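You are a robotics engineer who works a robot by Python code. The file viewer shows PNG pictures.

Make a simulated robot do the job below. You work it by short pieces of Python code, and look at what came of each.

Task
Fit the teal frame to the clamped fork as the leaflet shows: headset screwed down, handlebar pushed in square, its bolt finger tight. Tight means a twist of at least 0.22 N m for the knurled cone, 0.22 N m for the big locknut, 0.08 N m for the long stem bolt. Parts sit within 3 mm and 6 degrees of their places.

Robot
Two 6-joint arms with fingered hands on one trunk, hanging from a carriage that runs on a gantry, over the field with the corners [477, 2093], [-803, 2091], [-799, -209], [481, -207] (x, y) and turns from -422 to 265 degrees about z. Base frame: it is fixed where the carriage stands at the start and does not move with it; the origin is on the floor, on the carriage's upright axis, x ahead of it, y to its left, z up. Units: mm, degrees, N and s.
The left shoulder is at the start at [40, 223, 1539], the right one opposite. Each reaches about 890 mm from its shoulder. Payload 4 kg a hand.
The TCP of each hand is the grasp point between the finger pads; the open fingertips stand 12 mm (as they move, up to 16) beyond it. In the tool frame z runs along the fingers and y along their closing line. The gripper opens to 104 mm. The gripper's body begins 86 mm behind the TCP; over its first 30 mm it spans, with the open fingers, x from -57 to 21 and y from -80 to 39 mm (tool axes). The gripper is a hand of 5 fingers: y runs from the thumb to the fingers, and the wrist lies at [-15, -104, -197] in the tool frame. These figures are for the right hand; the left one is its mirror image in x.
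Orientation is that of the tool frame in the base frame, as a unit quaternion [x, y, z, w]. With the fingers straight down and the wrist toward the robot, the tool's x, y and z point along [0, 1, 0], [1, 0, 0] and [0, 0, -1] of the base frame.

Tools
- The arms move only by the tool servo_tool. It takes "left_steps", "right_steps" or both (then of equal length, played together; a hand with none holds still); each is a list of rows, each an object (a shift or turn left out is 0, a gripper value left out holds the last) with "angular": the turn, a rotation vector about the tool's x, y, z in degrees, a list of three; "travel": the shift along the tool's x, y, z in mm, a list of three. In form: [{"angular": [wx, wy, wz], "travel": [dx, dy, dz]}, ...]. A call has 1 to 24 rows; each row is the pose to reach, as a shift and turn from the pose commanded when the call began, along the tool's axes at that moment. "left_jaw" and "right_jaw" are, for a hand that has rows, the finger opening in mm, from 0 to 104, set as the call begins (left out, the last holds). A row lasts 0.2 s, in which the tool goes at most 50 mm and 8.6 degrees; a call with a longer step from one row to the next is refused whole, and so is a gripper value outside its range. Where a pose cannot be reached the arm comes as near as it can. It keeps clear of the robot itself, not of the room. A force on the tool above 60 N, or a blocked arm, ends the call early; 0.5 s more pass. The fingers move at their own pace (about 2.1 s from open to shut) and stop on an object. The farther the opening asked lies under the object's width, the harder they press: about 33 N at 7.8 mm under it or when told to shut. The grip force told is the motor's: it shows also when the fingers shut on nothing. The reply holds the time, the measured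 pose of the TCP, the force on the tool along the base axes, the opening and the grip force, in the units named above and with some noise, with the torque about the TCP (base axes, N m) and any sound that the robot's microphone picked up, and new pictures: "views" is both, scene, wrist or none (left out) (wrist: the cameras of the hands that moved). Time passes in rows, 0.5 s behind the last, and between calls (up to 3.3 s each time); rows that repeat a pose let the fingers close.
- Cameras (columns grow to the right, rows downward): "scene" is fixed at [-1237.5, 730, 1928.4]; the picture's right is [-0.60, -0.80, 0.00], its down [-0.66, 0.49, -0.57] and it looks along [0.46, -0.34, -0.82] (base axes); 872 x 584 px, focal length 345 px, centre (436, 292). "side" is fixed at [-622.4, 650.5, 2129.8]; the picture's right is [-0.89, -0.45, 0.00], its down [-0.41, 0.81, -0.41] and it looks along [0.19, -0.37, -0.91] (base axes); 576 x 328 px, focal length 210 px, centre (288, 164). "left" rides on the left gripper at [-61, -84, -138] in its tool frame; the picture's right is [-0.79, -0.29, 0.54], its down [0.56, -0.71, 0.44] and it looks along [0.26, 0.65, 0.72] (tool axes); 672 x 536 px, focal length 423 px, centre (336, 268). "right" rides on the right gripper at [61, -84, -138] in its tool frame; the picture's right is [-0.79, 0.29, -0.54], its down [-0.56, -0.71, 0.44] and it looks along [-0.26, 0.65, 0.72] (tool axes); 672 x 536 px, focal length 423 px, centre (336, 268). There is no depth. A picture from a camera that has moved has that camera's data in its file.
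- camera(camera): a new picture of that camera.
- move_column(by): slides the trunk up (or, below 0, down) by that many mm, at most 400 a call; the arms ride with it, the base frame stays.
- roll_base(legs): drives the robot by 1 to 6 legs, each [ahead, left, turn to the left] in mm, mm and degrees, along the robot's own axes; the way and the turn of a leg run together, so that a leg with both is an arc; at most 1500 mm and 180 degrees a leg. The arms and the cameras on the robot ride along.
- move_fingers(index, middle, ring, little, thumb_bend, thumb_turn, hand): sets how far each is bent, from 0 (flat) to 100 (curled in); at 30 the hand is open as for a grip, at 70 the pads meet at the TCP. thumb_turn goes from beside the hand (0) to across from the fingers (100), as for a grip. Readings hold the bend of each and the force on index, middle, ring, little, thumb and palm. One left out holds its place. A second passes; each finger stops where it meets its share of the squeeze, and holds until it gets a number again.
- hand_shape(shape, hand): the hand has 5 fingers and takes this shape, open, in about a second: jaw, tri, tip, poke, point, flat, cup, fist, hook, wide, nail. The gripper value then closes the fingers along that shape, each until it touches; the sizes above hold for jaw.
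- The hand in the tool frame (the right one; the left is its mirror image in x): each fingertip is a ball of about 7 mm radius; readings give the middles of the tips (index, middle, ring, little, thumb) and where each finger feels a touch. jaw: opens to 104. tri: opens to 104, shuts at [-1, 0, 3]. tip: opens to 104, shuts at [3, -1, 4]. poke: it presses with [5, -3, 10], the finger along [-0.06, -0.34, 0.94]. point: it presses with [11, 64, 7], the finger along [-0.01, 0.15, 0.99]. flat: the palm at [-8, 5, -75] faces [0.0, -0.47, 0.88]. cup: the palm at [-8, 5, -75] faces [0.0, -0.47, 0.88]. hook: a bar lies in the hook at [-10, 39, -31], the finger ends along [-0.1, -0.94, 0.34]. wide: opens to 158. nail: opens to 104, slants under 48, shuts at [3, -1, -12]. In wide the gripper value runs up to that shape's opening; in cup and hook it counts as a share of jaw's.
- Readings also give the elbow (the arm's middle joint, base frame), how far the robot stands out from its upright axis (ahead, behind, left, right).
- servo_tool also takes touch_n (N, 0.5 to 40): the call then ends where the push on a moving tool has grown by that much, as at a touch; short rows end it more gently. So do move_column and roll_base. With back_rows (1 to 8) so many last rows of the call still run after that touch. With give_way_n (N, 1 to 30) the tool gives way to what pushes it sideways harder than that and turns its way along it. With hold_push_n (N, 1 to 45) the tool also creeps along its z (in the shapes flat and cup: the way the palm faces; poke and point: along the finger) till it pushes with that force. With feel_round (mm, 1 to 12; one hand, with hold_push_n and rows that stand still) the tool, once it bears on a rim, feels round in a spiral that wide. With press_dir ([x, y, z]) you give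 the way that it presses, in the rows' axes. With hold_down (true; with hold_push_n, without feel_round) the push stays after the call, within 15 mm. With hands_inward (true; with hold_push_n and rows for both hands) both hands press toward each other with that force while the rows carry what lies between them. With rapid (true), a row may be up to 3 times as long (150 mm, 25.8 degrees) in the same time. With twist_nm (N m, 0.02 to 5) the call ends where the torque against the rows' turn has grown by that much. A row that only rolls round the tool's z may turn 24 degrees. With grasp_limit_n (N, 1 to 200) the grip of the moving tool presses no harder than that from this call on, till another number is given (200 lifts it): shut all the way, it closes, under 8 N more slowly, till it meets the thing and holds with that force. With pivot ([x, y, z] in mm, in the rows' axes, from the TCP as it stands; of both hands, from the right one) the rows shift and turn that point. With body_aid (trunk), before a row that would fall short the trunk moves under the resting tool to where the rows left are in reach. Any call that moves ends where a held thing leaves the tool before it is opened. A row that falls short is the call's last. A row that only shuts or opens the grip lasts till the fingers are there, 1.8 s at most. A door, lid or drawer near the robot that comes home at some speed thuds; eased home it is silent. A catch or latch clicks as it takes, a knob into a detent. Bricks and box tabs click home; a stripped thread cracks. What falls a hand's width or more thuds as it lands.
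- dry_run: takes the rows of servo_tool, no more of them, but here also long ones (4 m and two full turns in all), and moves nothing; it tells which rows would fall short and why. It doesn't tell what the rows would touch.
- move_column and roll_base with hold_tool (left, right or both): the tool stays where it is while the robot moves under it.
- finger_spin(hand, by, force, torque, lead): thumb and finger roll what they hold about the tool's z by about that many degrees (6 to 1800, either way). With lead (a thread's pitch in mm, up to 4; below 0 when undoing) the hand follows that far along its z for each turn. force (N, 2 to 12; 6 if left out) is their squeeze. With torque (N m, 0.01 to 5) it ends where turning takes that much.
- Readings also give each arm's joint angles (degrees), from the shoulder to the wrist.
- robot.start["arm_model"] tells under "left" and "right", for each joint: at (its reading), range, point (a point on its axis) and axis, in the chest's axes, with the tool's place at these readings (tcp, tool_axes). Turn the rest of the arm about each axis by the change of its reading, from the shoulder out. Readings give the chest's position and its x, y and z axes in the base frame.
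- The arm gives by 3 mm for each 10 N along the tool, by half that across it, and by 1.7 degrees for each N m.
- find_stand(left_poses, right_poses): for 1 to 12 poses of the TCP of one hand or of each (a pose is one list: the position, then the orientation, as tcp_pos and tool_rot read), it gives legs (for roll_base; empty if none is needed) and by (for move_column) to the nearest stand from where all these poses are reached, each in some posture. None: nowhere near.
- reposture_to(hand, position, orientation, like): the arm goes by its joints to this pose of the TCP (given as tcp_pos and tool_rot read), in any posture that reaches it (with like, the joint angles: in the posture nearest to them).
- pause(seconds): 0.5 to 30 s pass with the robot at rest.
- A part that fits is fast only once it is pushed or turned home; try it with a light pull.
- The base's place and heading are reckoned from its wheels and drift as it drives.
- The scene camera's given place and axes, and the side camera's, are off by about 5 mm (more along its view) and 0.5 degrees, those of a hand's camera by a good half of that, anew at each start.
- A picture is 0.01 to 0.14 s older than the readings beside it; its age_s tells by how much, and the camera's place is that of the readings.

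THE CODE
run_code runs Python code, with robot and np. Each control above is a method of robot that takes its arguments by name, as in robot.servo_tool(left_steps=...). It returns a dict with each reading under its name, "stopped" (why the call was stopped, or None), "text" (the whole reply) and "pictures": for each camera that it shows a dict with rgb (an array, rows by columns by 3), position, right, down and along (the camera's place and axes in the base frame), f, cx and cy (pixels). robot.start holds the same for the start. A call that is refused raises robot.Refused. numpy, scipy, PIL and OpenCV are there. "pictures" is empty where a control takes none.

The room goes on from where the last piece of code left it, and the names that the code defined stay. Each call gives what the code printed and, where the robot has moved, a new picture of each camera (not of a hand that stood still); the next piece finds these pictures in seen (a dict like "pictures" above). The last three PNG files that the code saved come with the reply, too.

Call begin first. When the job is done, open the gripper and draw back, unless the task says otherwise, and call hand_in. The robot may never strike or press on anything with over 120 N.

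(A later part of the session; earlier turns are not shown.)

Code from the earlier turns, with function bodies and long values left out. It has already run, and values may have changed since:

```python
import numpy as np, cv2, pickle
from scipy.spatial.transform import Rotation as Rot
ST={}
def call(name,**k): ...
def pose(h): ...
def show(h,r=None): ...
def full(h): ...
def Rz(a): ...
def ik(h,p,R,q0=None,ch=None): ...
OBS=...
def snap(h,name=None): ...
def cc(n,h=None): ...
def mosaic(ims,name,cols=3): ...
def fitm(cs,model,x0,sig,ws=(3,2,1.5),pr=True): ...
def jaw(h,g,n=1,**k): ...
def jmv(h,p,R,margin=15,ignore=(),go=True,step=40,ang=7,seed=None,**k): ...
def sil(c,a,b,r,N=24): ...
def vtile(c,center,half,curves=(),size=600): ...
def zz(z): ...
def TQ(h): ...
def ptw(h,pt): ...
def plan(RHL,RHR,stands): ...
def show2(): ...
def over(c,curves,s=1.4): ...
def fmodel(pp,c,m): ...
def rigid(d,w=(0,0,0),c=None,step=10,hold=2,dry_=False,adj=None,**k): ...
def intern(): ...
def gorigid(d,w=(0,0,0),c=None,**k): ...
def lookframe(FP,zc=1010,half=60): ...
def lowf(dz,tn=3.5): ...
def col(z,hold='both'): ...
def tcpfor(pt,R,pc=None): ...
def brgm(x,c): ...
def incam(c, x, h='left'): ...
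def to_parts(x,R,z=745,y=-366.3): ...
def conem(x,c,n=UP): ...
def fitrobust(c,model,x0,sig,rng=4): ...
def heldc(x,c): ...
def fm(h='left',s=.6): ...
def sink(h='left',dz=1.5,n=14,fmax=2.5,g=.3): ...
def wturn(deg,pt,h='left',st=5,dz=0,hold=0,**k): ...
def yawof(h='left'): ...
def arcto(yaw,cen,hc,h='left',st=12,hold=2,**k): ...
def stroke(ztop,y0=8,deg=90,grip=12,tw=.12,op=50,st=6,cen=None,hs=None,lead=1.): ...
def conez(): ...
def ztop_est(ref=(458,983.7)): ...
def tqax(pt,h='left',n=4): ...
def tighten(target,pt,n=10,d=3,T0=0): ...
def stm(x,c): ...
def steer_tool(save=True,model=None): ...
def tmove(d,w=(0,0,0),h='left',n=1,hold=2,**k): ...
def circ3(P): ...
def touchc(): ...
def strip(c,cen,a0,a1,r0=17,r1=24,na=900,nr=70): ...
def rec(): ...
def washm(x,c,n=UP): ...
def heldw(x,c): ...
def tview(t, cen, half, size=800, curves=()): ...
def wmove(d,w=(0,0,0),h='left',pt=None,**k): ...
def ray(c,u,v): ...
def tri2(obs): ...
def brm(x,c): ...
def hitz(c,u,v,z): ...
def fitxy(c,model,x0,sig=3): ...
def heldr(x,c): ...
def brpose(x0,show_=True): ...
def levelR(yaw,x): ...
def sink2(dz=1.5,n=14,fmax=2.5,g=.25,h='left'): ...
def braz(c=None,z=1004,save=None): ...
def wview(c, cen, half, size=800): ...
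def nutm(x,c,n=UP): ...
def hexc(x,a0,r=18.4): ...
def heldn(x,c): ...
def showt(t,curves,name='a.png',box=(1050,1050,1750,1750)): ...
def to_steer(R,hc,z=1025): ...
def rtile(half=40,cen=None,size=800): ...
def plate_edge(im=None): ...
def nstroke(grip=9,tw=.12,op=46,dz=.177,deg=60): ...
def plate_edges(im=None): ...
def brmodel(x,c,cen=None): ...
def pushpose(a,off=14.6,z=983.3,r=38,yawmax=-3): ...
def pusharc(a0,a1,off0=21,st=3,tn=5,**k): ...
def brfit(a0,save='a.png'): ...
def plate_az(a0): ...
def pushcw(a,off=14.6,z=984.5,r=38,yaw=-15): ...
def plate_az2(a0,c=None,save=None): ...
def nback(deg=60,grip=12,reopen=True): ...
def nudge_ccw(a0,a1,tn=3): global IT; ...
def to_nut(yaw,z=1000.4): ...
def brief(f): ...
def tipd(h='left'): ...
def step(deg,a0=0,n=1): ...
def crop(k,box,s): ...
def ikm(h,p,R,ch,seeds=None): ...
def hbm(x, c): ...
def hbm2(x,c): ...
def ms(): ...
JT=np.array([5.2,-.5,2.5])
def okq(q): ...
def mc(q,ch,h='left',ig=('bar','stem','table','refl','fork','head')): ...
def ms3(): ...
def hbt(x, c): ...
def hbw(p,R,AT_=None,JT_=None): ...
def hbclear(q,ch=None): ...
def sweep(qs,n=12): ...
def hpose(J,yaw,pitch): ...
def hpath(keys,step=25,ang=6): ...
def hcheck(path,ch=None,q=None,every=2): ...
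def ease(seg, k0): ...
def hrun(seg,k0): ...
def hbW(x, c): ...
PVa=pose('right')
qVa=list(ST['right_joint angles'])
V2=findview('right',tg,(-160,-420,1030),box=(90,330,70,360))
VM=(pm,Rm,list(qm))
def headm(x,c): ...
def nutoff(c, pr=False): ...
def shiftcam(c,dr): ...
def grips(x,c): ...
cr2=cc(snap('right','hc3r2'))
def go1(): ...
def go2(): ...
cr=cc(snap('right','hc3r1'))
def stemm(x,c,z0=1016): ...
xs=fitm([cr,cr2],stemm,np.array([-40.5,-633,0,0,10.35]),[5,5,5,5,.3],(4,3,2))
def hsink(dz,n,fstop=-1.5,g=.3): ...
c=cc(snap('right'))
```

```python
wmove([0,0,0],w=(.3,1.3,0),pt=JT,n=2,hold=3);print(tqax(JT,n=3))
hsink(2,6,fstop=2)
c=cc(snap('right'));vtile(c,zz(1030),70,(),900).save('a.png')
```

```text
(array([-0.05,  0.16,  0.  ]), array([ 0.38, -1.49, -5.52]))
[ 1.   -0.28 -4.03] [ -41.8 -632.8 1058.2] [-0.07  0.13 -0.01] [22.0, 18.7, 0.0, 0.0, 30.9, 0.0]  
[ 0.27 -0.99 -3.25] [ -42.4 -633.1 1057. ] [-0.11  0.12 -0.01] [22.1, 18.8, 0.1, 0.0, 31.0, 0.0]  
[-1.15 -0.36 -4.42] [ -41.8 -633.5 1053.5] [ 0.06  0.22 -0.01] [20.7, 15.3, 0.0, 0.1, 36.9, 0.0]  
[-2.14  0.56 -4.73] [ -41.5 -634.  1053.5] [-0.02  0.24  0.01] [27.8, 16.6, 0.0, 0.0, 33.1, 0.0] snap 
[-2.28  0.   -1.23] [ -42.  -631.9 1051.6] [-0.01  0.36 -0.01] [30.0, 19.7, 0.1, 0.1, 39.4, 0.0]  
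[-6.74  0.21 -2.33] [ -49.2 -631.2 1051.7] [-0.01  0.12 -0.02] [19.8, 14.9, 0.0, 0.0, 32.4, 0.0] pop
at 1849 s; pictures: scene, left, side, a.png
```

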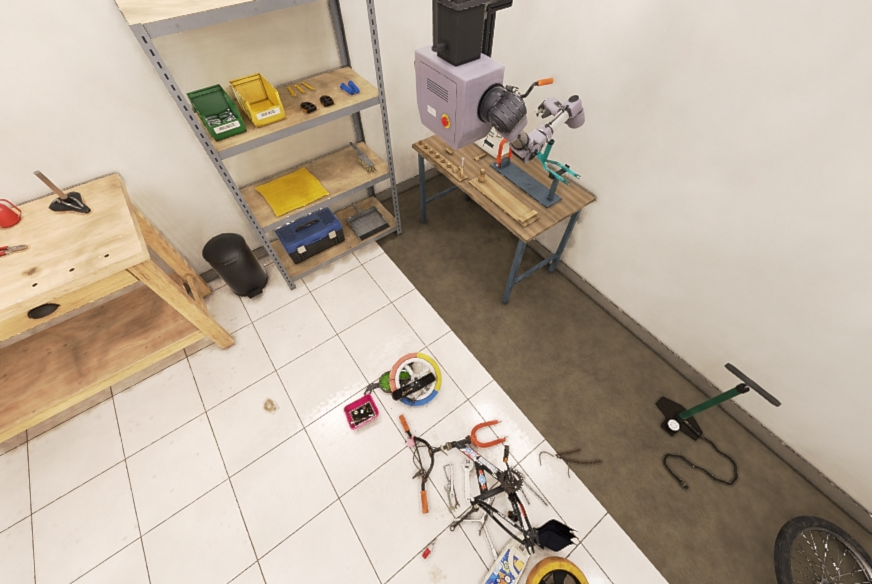

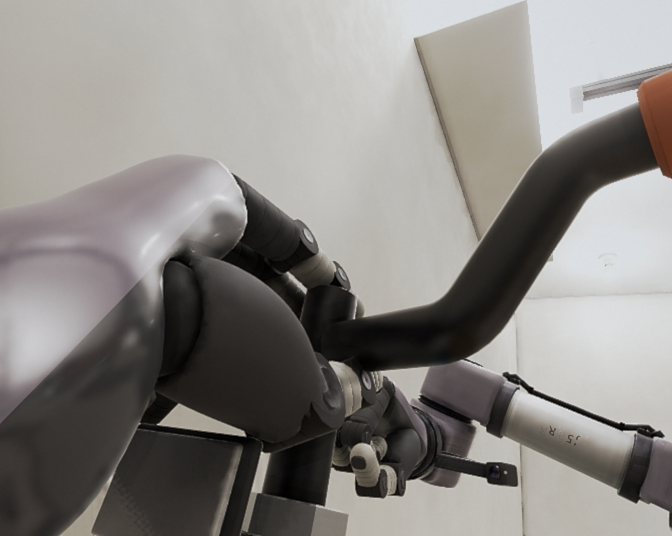

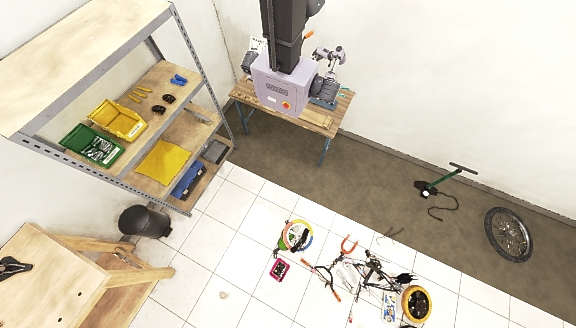

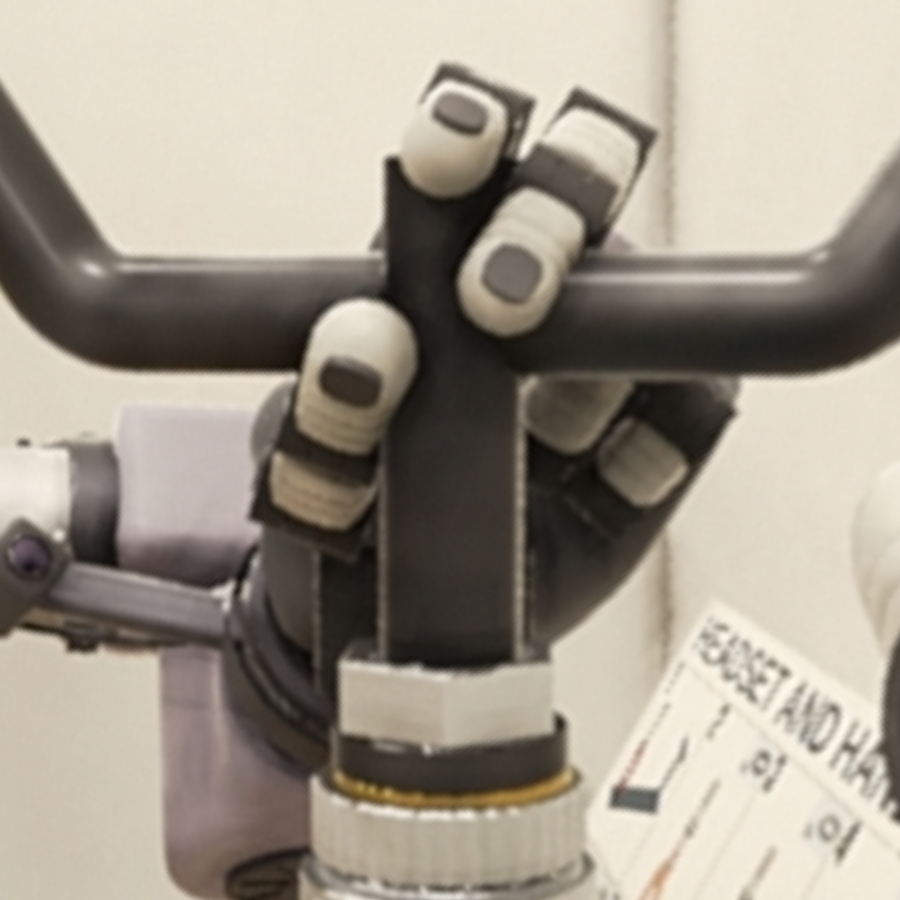

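```python
full('left');print(ST['left_touch'])
jaw('left',5,4,grasp_limit_n=6);print(fm(),ST['left_finger_gap'],ST['left_finger forces'],ST.get('heard'))
r=jaw('left',40,5);print(r.get('heard'),fm(),ST['left_finger_gap'],ST['left_finger forces'],ptw('left',JT))
c=cc(snap('right'));vtile(c,zz(1030),70,(),900).save('a.png')
```

```text
left p [ -46.  -627.3 1054.5] F [-10.6   3.6   2.9] T [-0.01  0.12 -0.02] gap 11.9 grip 26.0 ff [19.8, 14.9, 0.0, 0.0, 32.4, 0.0] stop None
  axes x [-0.14 -0.86 -0.5 ] y [ 0.02 -0.5   0.86] z [-0.99  0.11  0.09] q [26.4, 21.0, 0.0, 58.0, 145.2, -88.7, -57.8] elbow [117.9, -307.1, 1037.9]
  tips [[-6.4, 21.8, 5.3], [9.9, 9.3, 2.6], [27.0, -4.6, -66.7], [43.0, -7.0, -70.6], [-3.6, -9.9, 2.1]] bend [57.0, 69.0, 100.0, 100.0, 65.0, 100.0]
[[-7.0, 22.5, 2.7], [9.1, 13.2, -1.7], None, None, [-2.3, -11.6, -7.4]]
[-9.52  2.6   4.2 ] 11.6 [10.2, 5.7, 0.0, 0.0, 11.1, 0.0] pop
snap [-3.85  2.33  9.19] 41.5 [0.0, 0.0, 0.0, 0.0, 10.3, 0.0] [ -48.96 -633.3  1053.52]
at 1854 s; pictures: scene, left, side, a.png
```

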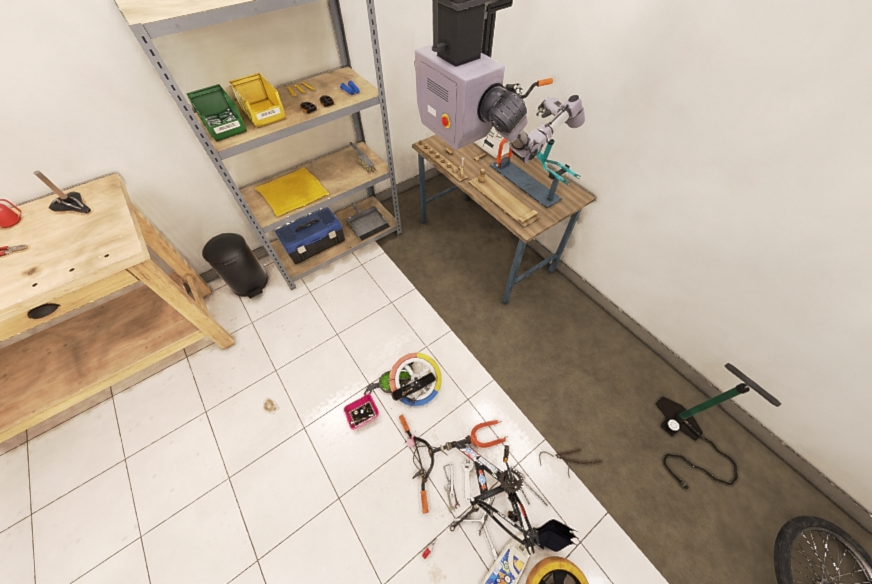

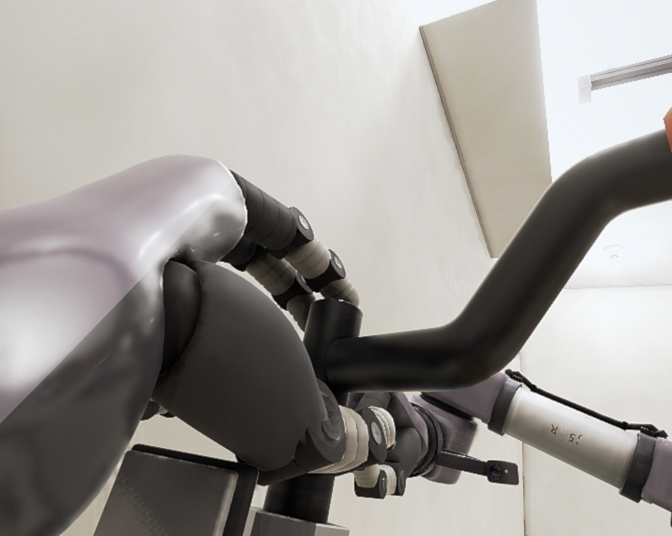

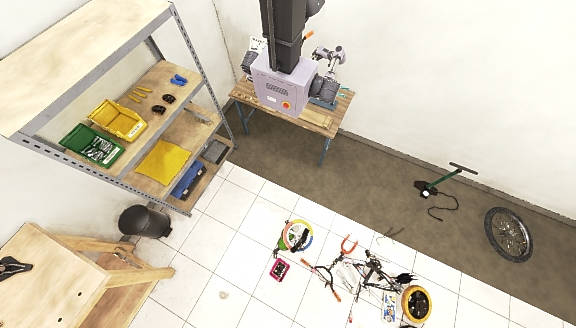

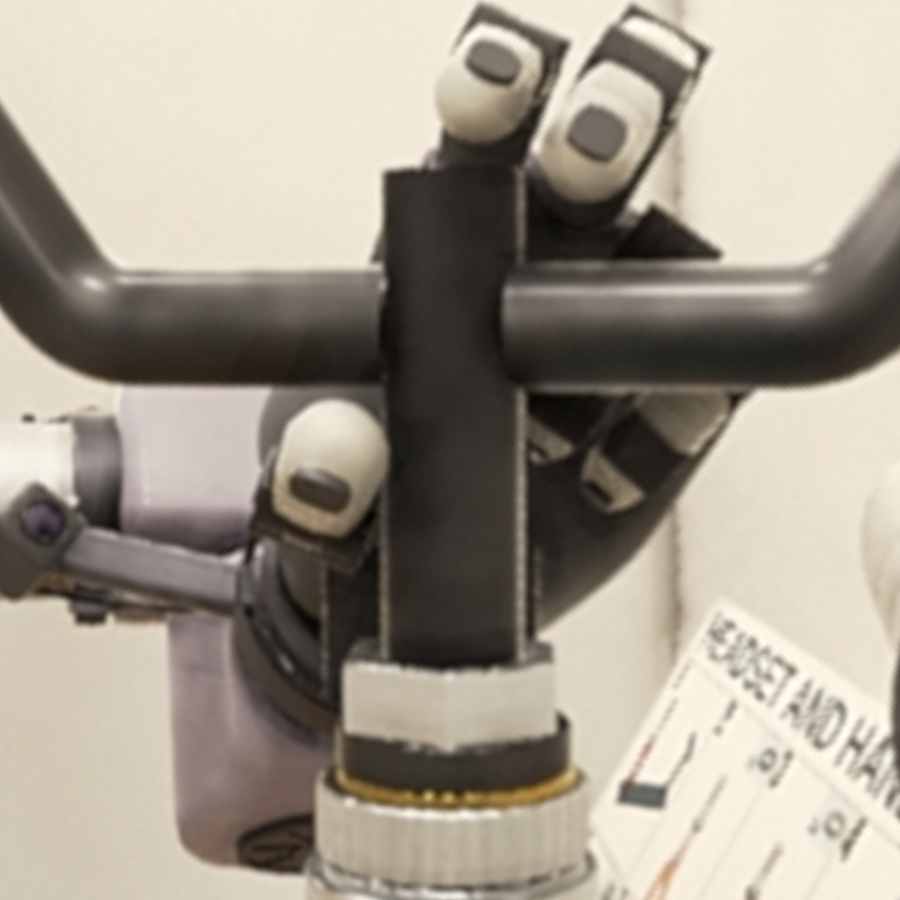

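```python
def st():
    f=fm();print(f,ST['left_finger forces'],ST['left_finger_gap'],ptw('left',JT).round(1),ST['left_touch'])
st()
for i in range(4):
    r=wmove([1.5,0,1.5],hold=2);print(r.get('heard'),r['stopped']);st()
    if ST['left_finger forces'][4]<.6:break
c=cc(snap('right'));vtile(c,zz(1030),70,(),900).save('a.png')
```

```text
[-3.79  2.42  9.48] [0.0, 0.0, 0.0, 0.1, 10.2, 0.0] 41.5 [ -49.  -633.4 1053.7] [None, None, None, None, [2.9, -49.9, -60.4]]
None None
[0.97 0.13 6.57] [0.0, 0.0, 0.0, 0.0, 8.3, 0.0] 39.6 [ -39.2 -633.8 1052.3] [None, None, None, None, [1.1, -47.4, -51.8]]
None None
[-0.77 -0.99  4.91] [0.0, 0.0, 0.0, 0.0, 6.6, 0.0] 41.2 [ -39.2 -633.9 1054.2] [None, None, None, None, [2.4, -47.8, -51.9]]
None None
[0.16 0.31 2.57] [0.0, 0.1, 0.0, 0.0, 2.3, 0.1] 39.6 [ -37.2 -631.8 1054.3] [None, None, None, None, [2.2, -47.2, -52.6]]
None None
[-0.78  0.38  1.29] [0.0, 0.0, 0.0, 0.0, 1.8, 0.1] 40.7 [ -35.4 -634.  1054.4] [None, None, None, None, [0.9, -47.9, -52.1]]
at 1861 s; pictures: scene, left, side, a.png
```

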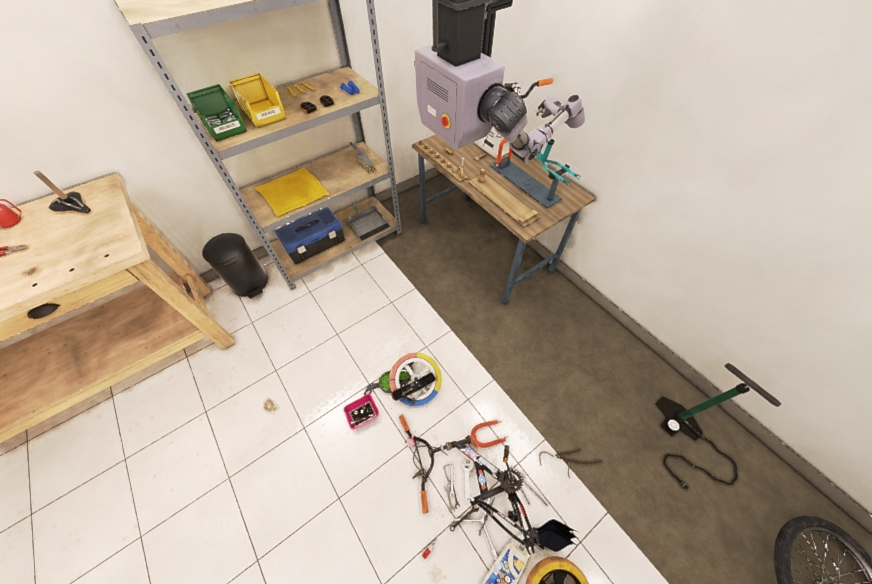

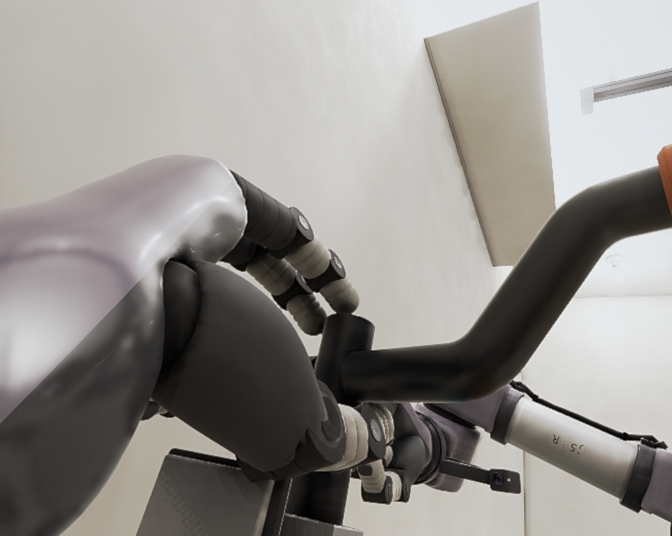

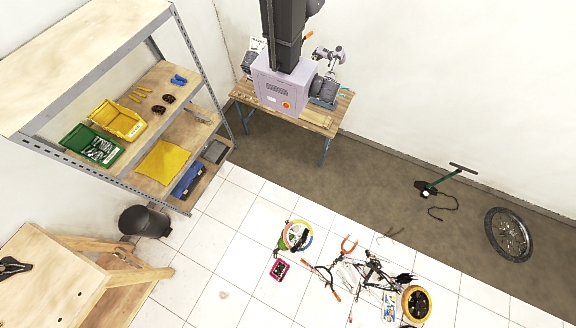

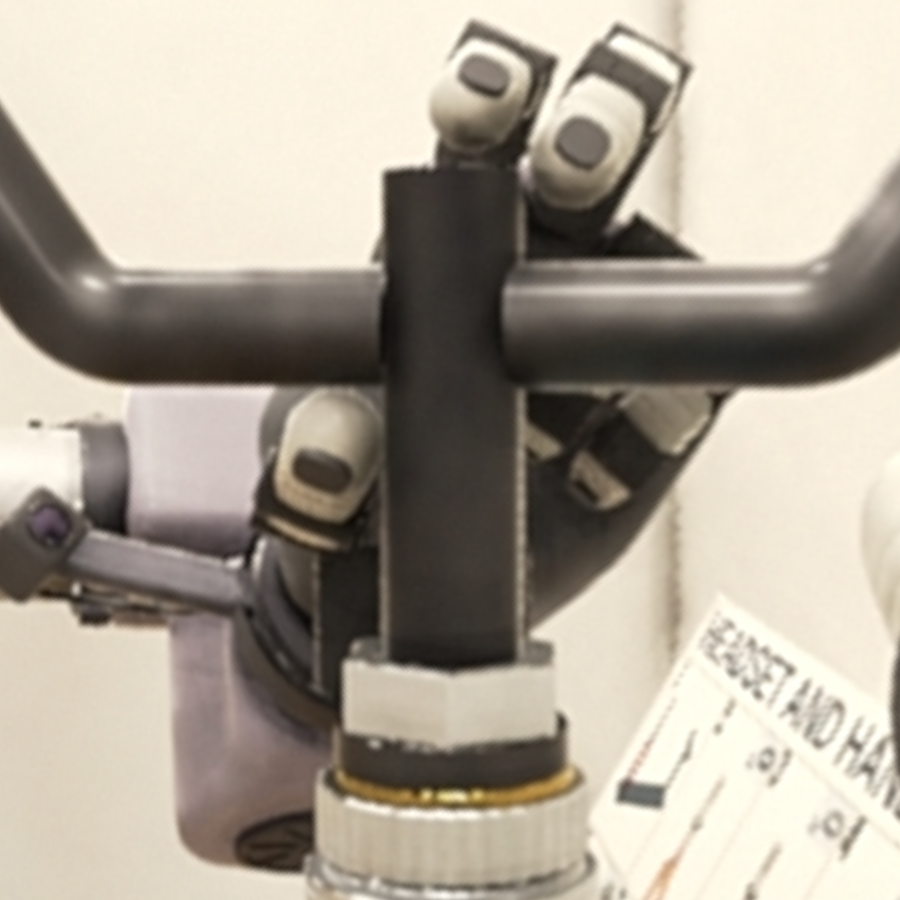

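```python
for d in ([2.5,0,1],[3,0,1.5],[4,0,2.5],[6,0,4],[12,0,8]):
    r=wmove(d,n=2,hold=2);print(r.get('heard'),r['stopped']);st()
    if max(ST['left_finger forces'])>4:break
else:
    r=wmove([35,0,35],n=6,touch_n=2.5);st()
c=cc(snap('right'));print(plate_az2(0,c));vtile(c,zz(1030),70,(),900).save('a.png')
```

```text
None None
[ 0.79 -0.12  1.01] [0.0, 0.0, 0.1, 0.0, 2.5, 0.1] 40.1 [ -35.2 -633.1 1054.4] [None, None, None, None, [2.3, -48.0, -49.9]]
None None
[ 0.23  0.02 -1.96] [0.0, 0.0, 0.0, 0.0, 2.1, 0.0] 39.1 [ -30.4 -633.7 1055.6] [None, None, None, None, [-3.0, -23.2, 5.2]]
None None
[-0.13 -0.56 -4.36] [0.1, 0.0, 0.0, 0.0, 4.8, 0.1] 40.4 [ -27.  -631.2 1058.7] [None, None, None, None, [-1.7, -23.8, 5.9]]
(np.float64(-0.3), np.float64(0.5), np.float64(3.6), np.float64(57.0), np.float64(64.0))
at 1867 s; pictures: scene, left, side, a.png
```

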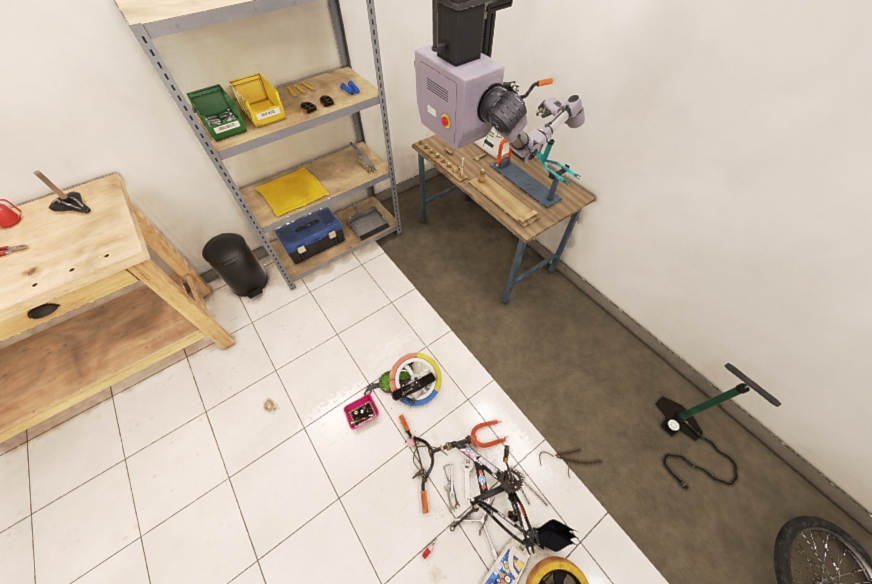

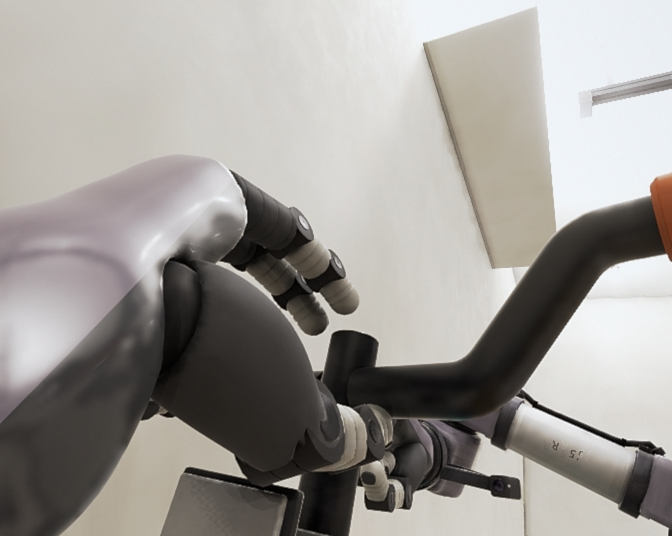

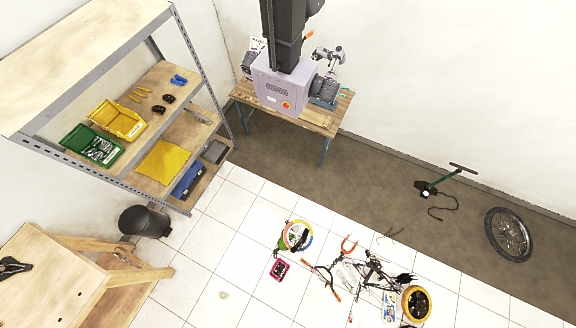

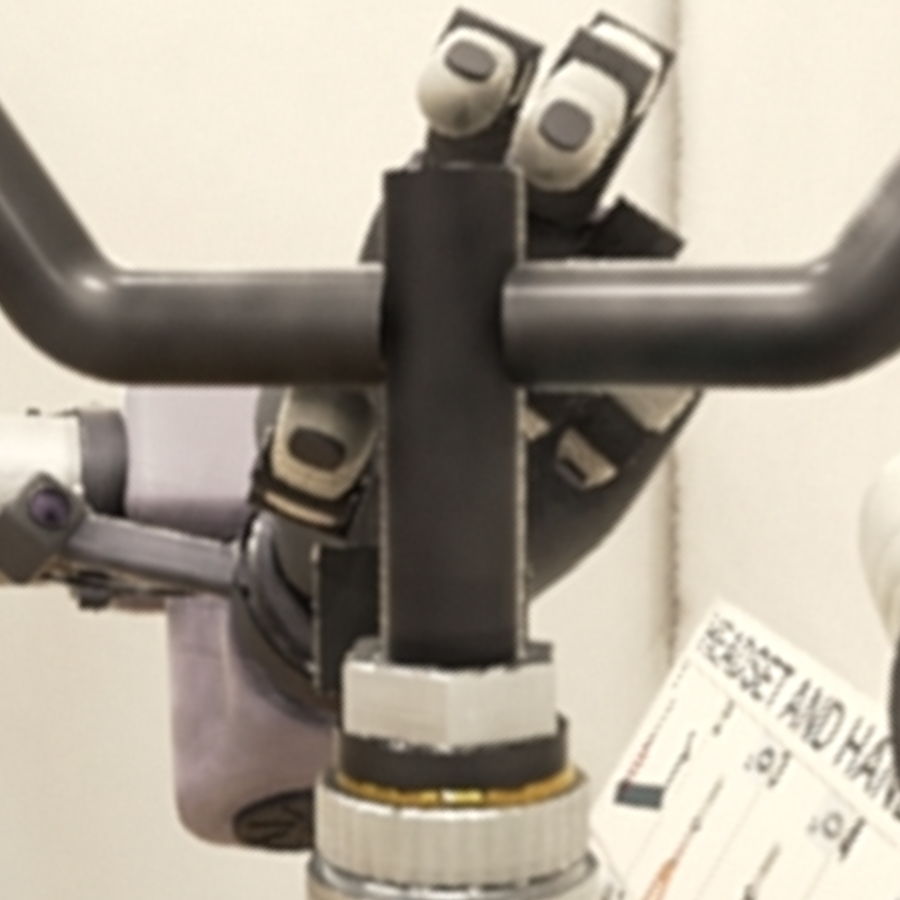

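```python
for d in ([3,0,-1.5],[5,0,0],[6,0,1],[10,0,5]):
    r=wmove(d,n=2,hold=2);print(r.get('heard'),r['stopped']);st()
    if max(ST['left_finger forces'])>5:break
else:
    r=wmove([35,0,45],n=6,touch_n=2.5);st()
c=cc(snap('right'));print(plate_az2(0,c));vtile(c,zz(1030),70,(),900).save('a.png')
```

```text
None None
[ 1.26 -0.28 -3.84] [0.0, 0.0, 0.1, 0.1, 3.2, 0.0] 39.4 [ -24.7 -632.6 1057.5] [None, None, None, None, [-2.8, -23.4, 6.6]]
None None
[ 0.01 -0.25  0.07] [0.0, 0.0, 0.0, 0.0, 0.0, 0.0] 38.6 [ -19.8 -632.9 1056.7] [None, None, None, None, [-2.8, -23.4, 6.6]]
None None
[ 0.4  -0.23  0.27] [0.1, 0.1, 0.0, 0.0, 0.0, 0.0] 38.6 [ -14.5 -631.9 1058.6] [None, None, None, None, [-2.8, -23.4, 6.6]]
None None
[ 0.23  0.25 -0.05] [0.0, 0.0, 0.0, 0.1, 0.1, 0.0] 38.6 [  -3.9 -632.7 1063.8] [None, None, None, None, [-2.8, -23.4, 6.6]]
[ 0.08  0.2  -0.24] [0.0, 0.0, 0.0, 0.1, 0.1, 0.1] 38.6 [  31.4 -633.1 1109.3] [None, None, None, None, [-2.8, -23.4, 6.6]]
(np.float64(-0.2), np.float64(0.4), np.float64(1.1), np.float64(45.0), np.float64(94.0))
at 1877 s; pictures: scene, left, side, a.png
```

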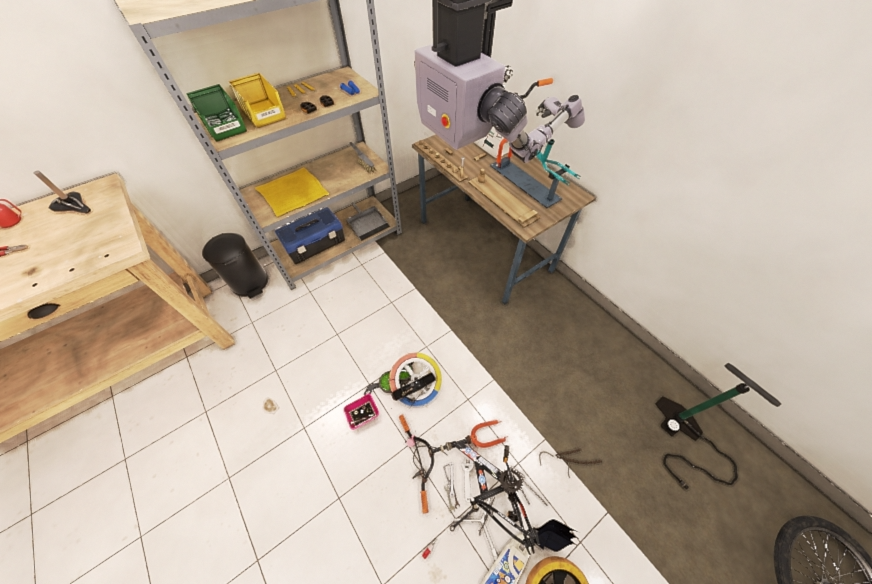

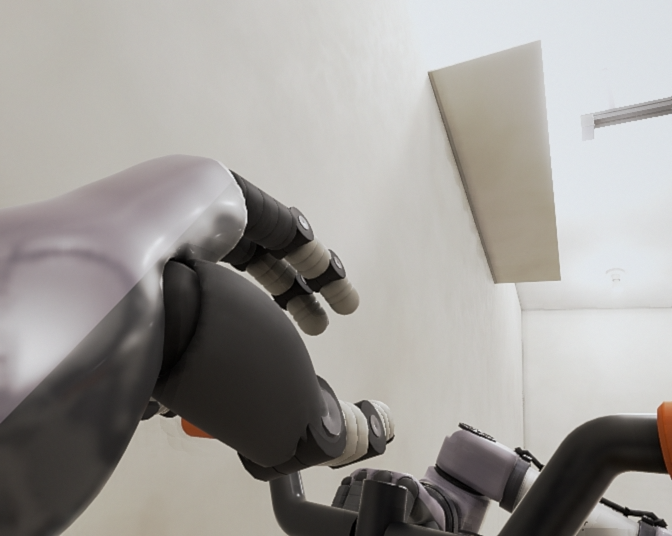

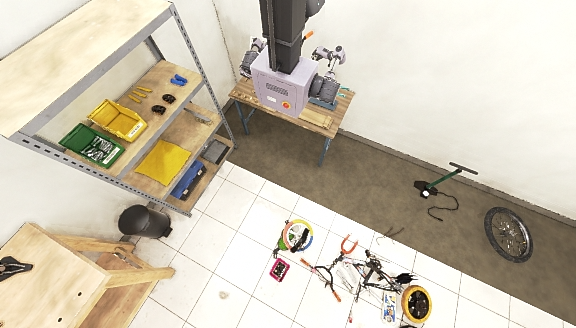

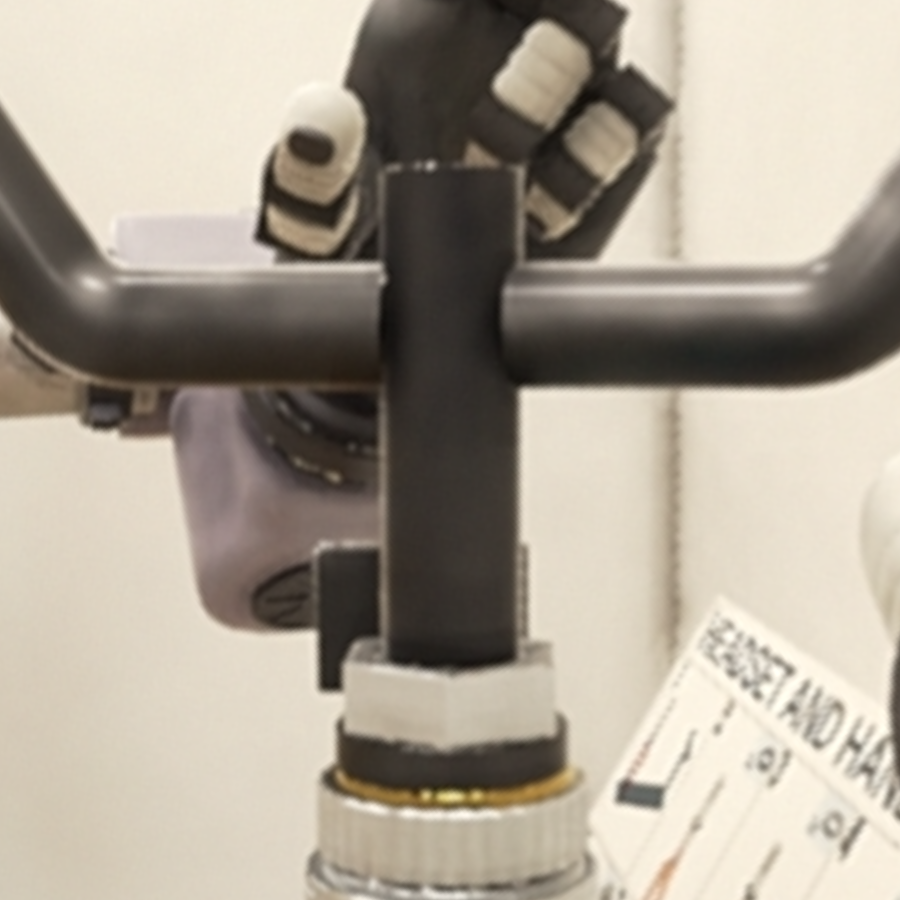

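```python
OBS['bar']=([-38.6,-435,1100],[-38.6,-832,1100],18);OBS['stem']=([-38.6,-633.5,1000],[-38.6,-633.5,1065],12)
OBS['barc']=([-38.6,-560,1052],[-38.6,-707,1052],14)
cr=cc(snap('right','hd1'))
go2();cr2=cc(snap('right','hd2'))
def grips2(x,c):
    A=Rot.from_rotvec(x[3:6],degrees=True).as_matrix();J=np.array(x[:3]);eb=A@[0,-1,0];es=A@[0,0,1]
    o=sil(c,J-es*18,J-es*34,10.33,8)+sil(c,J+eb*25,J+eb*50,9.3,10)+sil(c,J-eb*25,J-eb*50,9.3,10)
    for sg in(1,-1):
        a=J+sg*eb*68+es*12;b=J+sg*eb*88+es*38
        o+=sil(c,J+sg*eb*x[6]+es*12,J+sg*eb*(x[6]+x[7])+es*38,9.3,10)
    if c is cr2: o+=sil(c,J+eb*128+es*50.9,J+eb*190+es*50.9,13.55,16)+sil(c,J-eb*125+es*50.9,J-eb*150+es*50.9,13.55,10)
    return o
xw=np.array([-40.5,-633,1049.5,0,0,0,68,19])
mosaic([vtile(c,zz(1060),200,grips2(xw,c),800) for c in(cr,cr2)],'a.png')
```

```text
at 1880 s; pictures: scene, right, side, a.png
```

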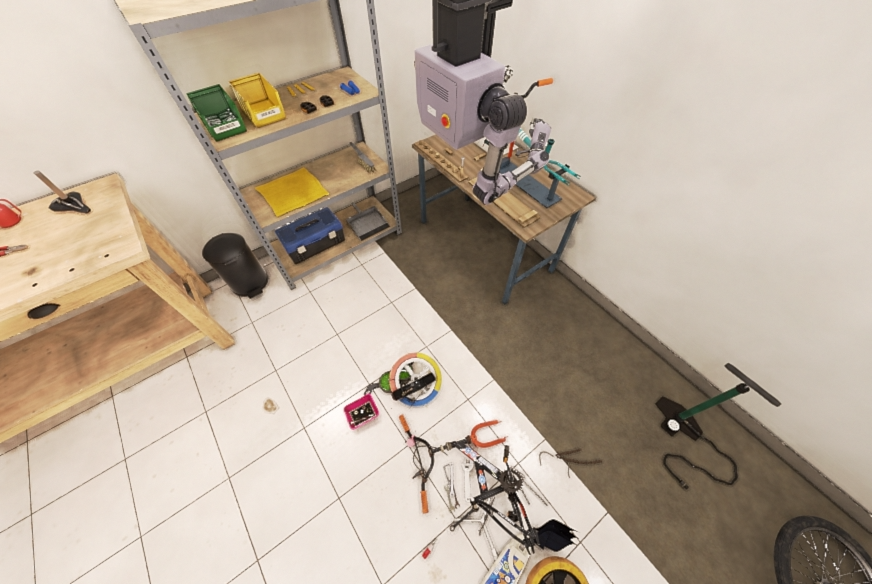

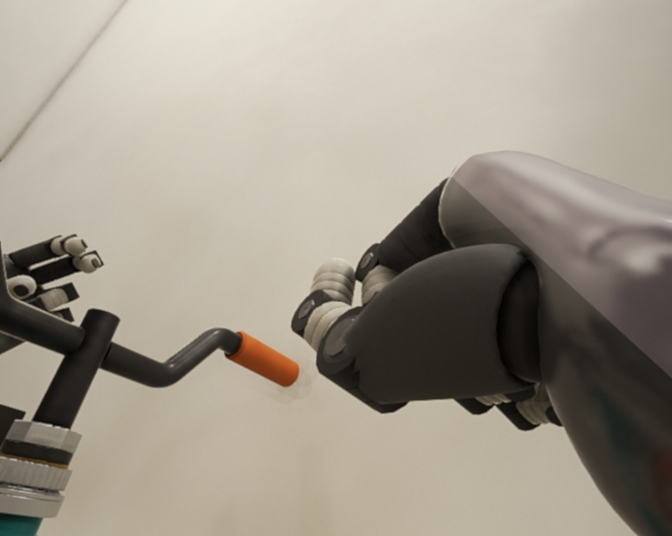

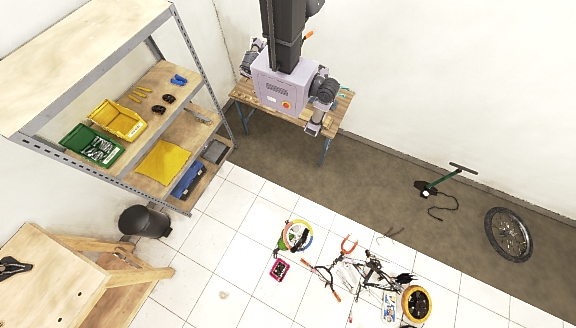

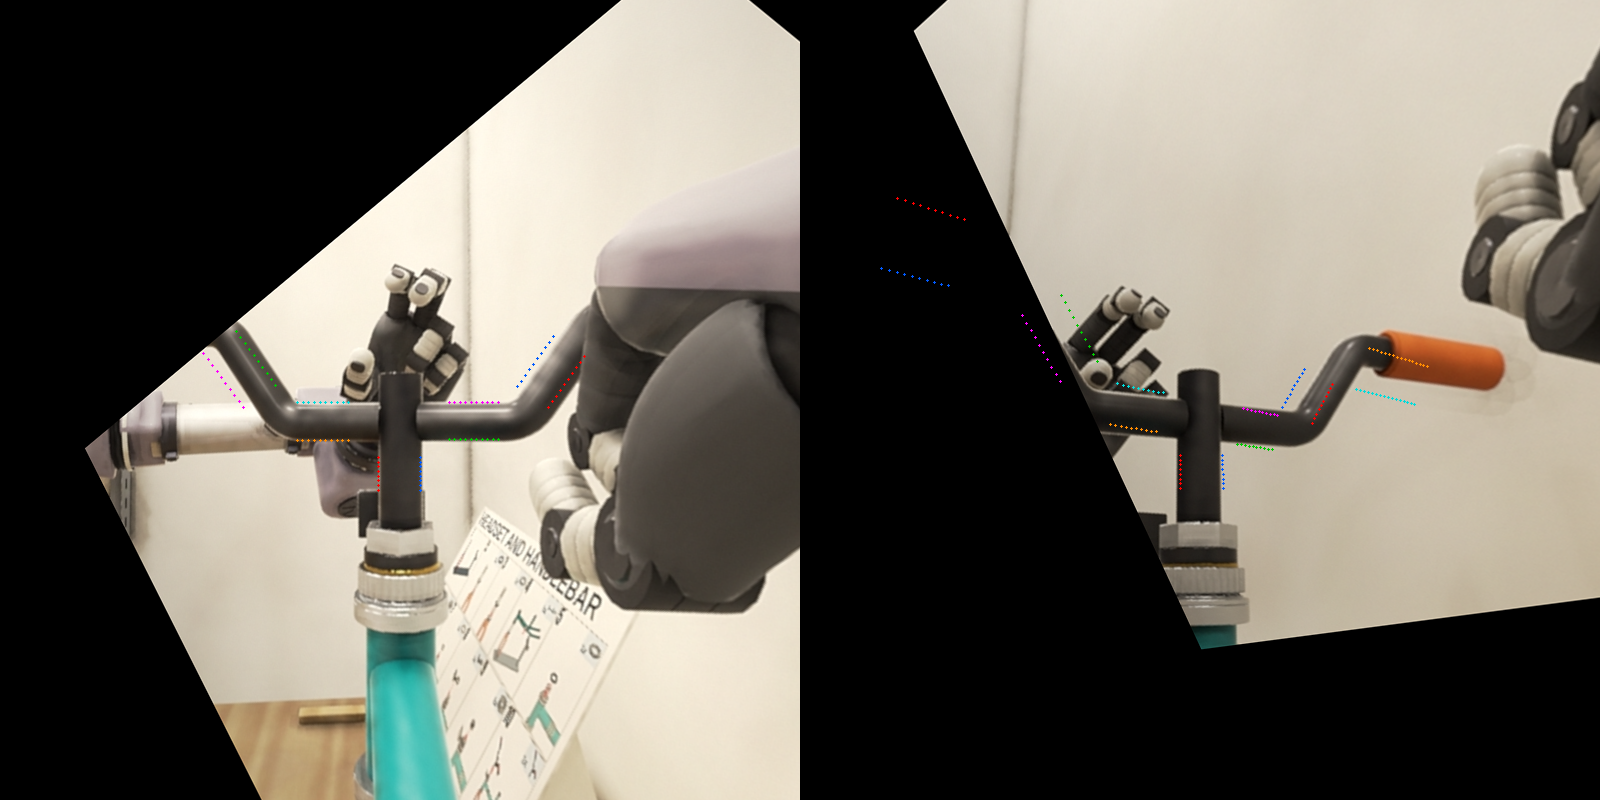

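```python
def grips2(x,c):
    A=Rot.from_rotvec(x[3:6],degrees=True).as_matrix();J=np.array(x[:3]);eb=A@[0,-1,0];es=A@[0,0,1]
    o=sil(c,J-es*18,J-es*30,10.33,8)+sil(c,J+eb*25,J+eb*50,9.3,10)
    for sg in((1,-1) if c is cr else (1,)):
        o+=sil(c,J+sg*eb*x[6]+es*12,J+sg*eb*(x[6]+x[7])+es*36,9.3,10)
    if c is cr2: o+=sil(c,J+eb*128+es*50.9,J+eb*190+es*50.9,13.55,16)
    else: o+=sil(c,J-eb*25,J-eb*50,9.3,10)
    return o
xw=np.array([-39,-633,1049.5,0,0,-16,68,18])
xw=fitm([cr,cr2],grips2,xw,[2,2,2,1,1,8,3,3],(8,5,3,2))
mosaic([vtile(c,zz(1060),200,grips2(xw,c),800) for c in(cr,cr2)],'a.png')
```

```text
fit [ -36.46 -633.96 1049.33   -0.22    0.29  -15.12   69.28   17.  ] res 0.25 190
at 1880 s; pictures: a.png
```

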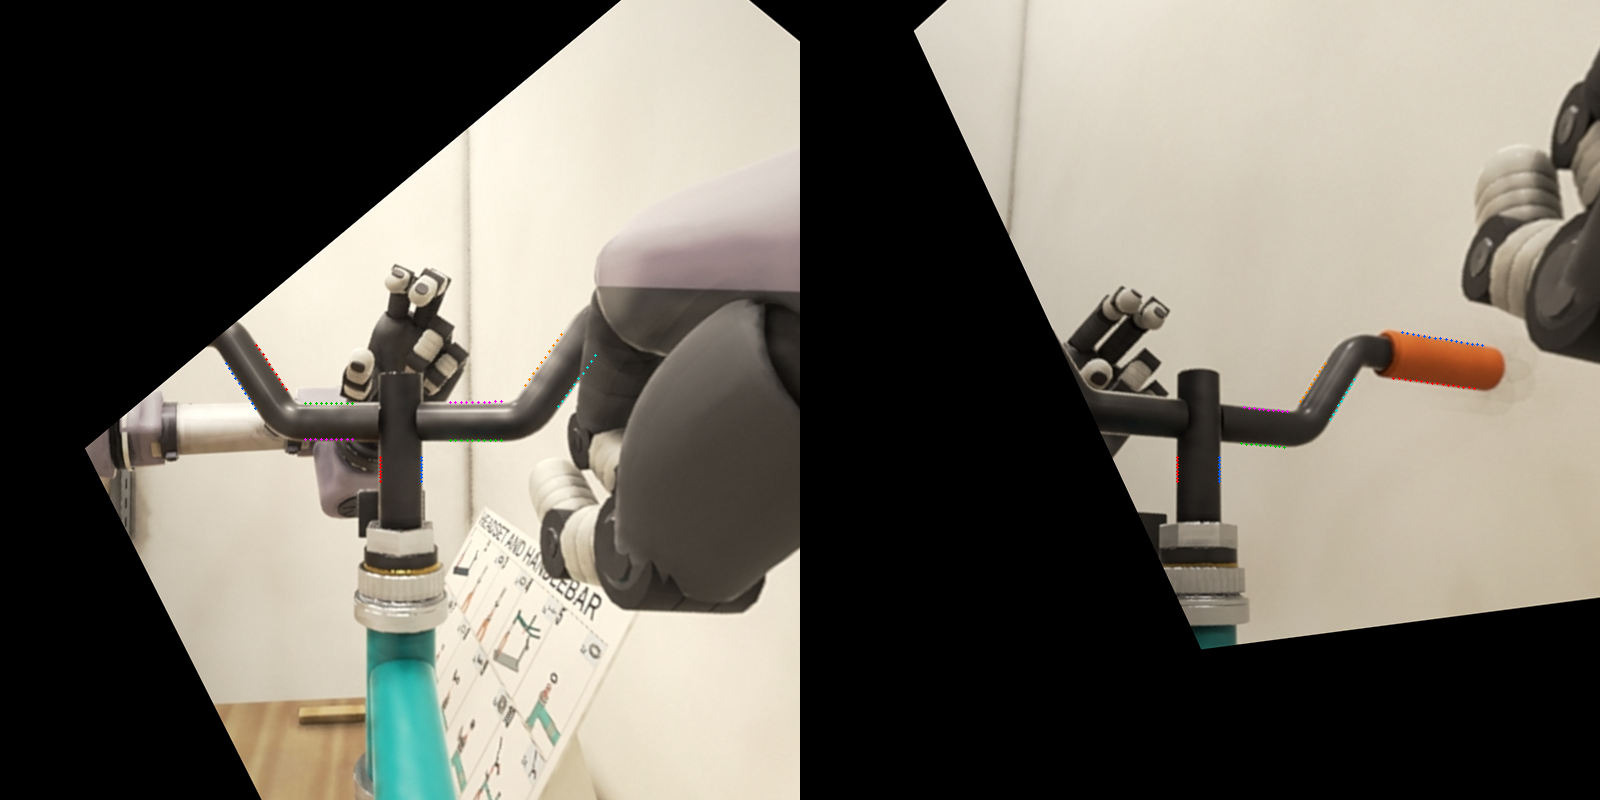

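```python
def setbar(a):
    e=np.array([-np.sin(np.radians(a)),np.cos(np.radians(a)),0])
    OBS['bar']=(list(zz(1100)+e*195),list(zz(1100)-e*195),18);OBS['barc']=(list(zz(1052)+e*72),list(zz(1052)-e*72),14)
setbar(-15)
jaw('left',0,8,grasp_limit_n=5);full('left')
Rp=pose('left')[1]
for yw in (0,15,30):
    for x_ in (50,-20):
        R=Rz(yw)@Rp;q,e=ik('left',np.array([x_,-478,1100.]),R);print(yw,x_,q.round(),round(e,1),mc(q,None,ig=('bar',)))
```

```text
left p [  35.  -629.5 1112.1] F [0.2 0.1 0.5] T [-0.02 -0.01  0.  ] gap 0.0 grip 4.7 ff [0.1, 0.0, 0.0, 0.0, 0.1, 0.0] stop None
  axes x [-0.14 -0.85 -0.51] y [ 0.02 -0.51  0.86] z [-0.99  0.11  0.09] q [27.7, 30.9, 0.0, 60.6, 153.2, -87.7, -50.5] elbow [170.7, -303.6, 1064.2]
  tips [[-5.8, 6.2, 4.1], [9.7, 2.8, 4.2], [27.1, -4.4, -63.7], [43.7, -7.7, -68.6], [0.3, -4.3, 1.5]] bend [70.0, 71.0, 100.0, 100.0, 70.0, 100.0]
0 50 [  6.  44.   0.  83. 163. -87. -55.] 37.9 (65, 'barc')
0 -20 [ -1.  39.   0.  97. 163. -74. -59.] 14.3 (40, 'barc')
15 50 [  2.  45.   0.  87. 163. -78. -62.] 64.8 (49, 'barc')
15 -20 [ -5.  40.   0. 102. 163. -64. -67.] 40.0 (35, 'barc')
30 50 [ -0.  46.   0.  91. 163. -70. -69.] 93.5 (32, 'barc')
30 -20 [ -9.  39.   0. 107. 163. -52. -76.] 65.9 (29, 'barc')
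at 1883 s; pictures: scene, left, side
```

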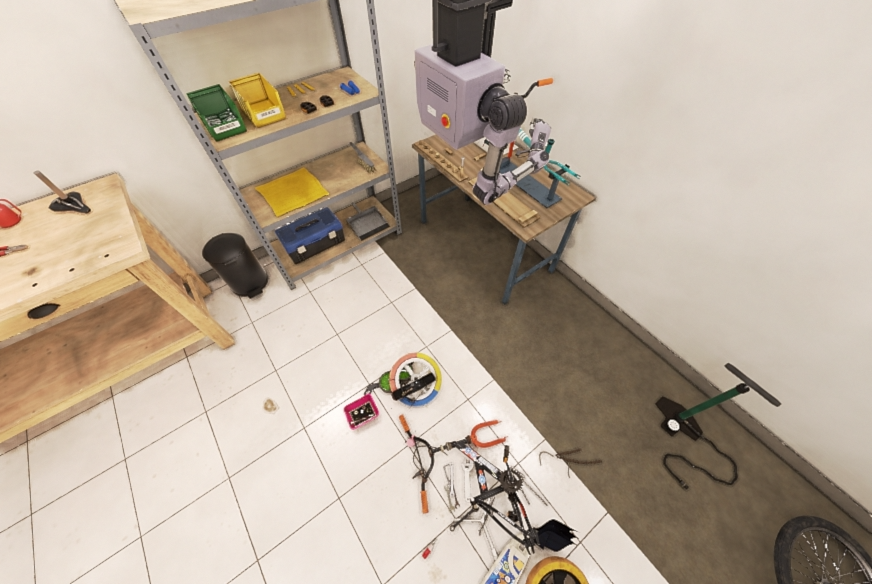

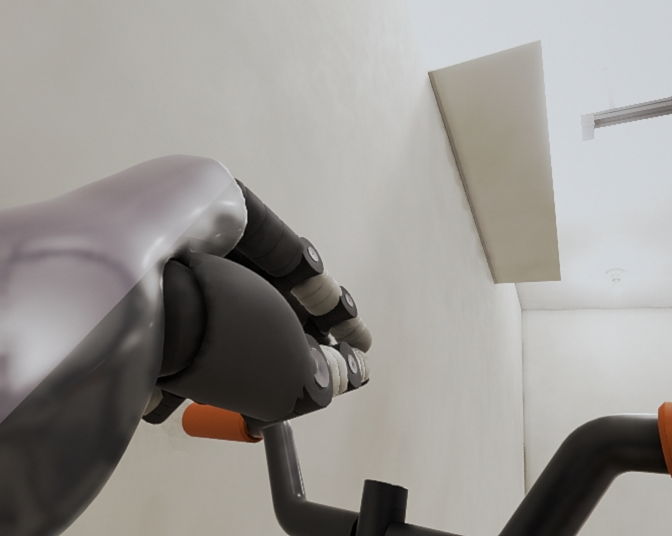

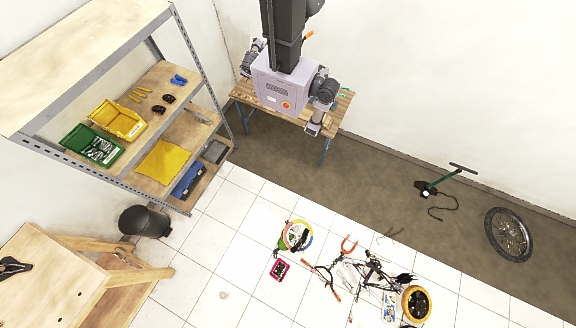

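```python
for pt_ in (30,45,60):
  for yw in (-90,-70,-50):
    R=hpose([0,0,0],yw,pt_)[1];o=[]
    for x_ in (50,-25):
        q,e=ik('left',np.array([x_,-482,1100.]),R,[5,40,0,100,110,-60,-30]);o.append((q.round().astype(int).tolist(),round(e,1),mc(q,None,ig=('bar',))))
    print(pt_,yw,o)
```

```text
30 -90 [([-14, 102, 0, 120, 163, -38, -68], np.float64(4.3), (27, 'shelf')), ([-3, 71, 0, 137, 107, -44, -18], np.float64(0.0), (35, 'shelf'))]
30 -70 [([-17, 108, 0, 127, 163, -17, -57], np.float64(36.9), (42, 'shelf')), ([-32, 88, 0, 143, 23, -11, 60], np.float64(9.9), (17, 'shelf'))]
30 -50 [([-35, 73, 0, 143, -5, -30, 78], np.float64(47.4), (32, 'shelf')), ([-41, 92, 0, 143, -29, -28, 115], np.float64(10.3), (18, 'shelf'))]
45 -90 [([-11, 86, 0, 113, 163, -49, -68], np.float64(6.7), (18, 'shelf')), ([-7, 74, 0, 128, 138, -38, -45], np.float64(0.0), (30, 'shelf'))]
45 -70 [([-14, 89, 0, 119, 163, -31, -62], np.float64(45.7), (17, 'shelf')), ([-17, 91, 0, 136, 163, -5, -63], np.float64(13.9), (18, 'shelf'))]
45 -50 [([-24, 104, 0, 143, 163, 29, -53], np.float64(61.6), (34, 'barc')), ([-22, 89, 0, 143, 163, 18, -63], np.float64(29.2), (17, 'shelf'))]
60 -90 [([-7, 71, 0, 105, 163, -60, -66], np.float64(11.8), (36, 'shelf')), ([-8, 66, 0, 119, 155, -45, -60], np.float64(0.0), (46, 'shelf'))]
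60 -70 [([-10, 73, 0, 110, 163, -44, -66], np.float64(54.0), (32, 'shelf')), ([-16, 72, 0, 128, 163, -20, -69], np.float64(26.6), (33, 'shelf'))]
60 -50 [([-53, 85, 0, 136, 79, 49, -2], np.float64(36.8), (18, 'shelf')), ([-39, 66, 0, 143, 84, 18, -10], np.float64(24.5), (47, 'shelf'))]
at 1883 s; pictures: none, as the robot has not moved
```

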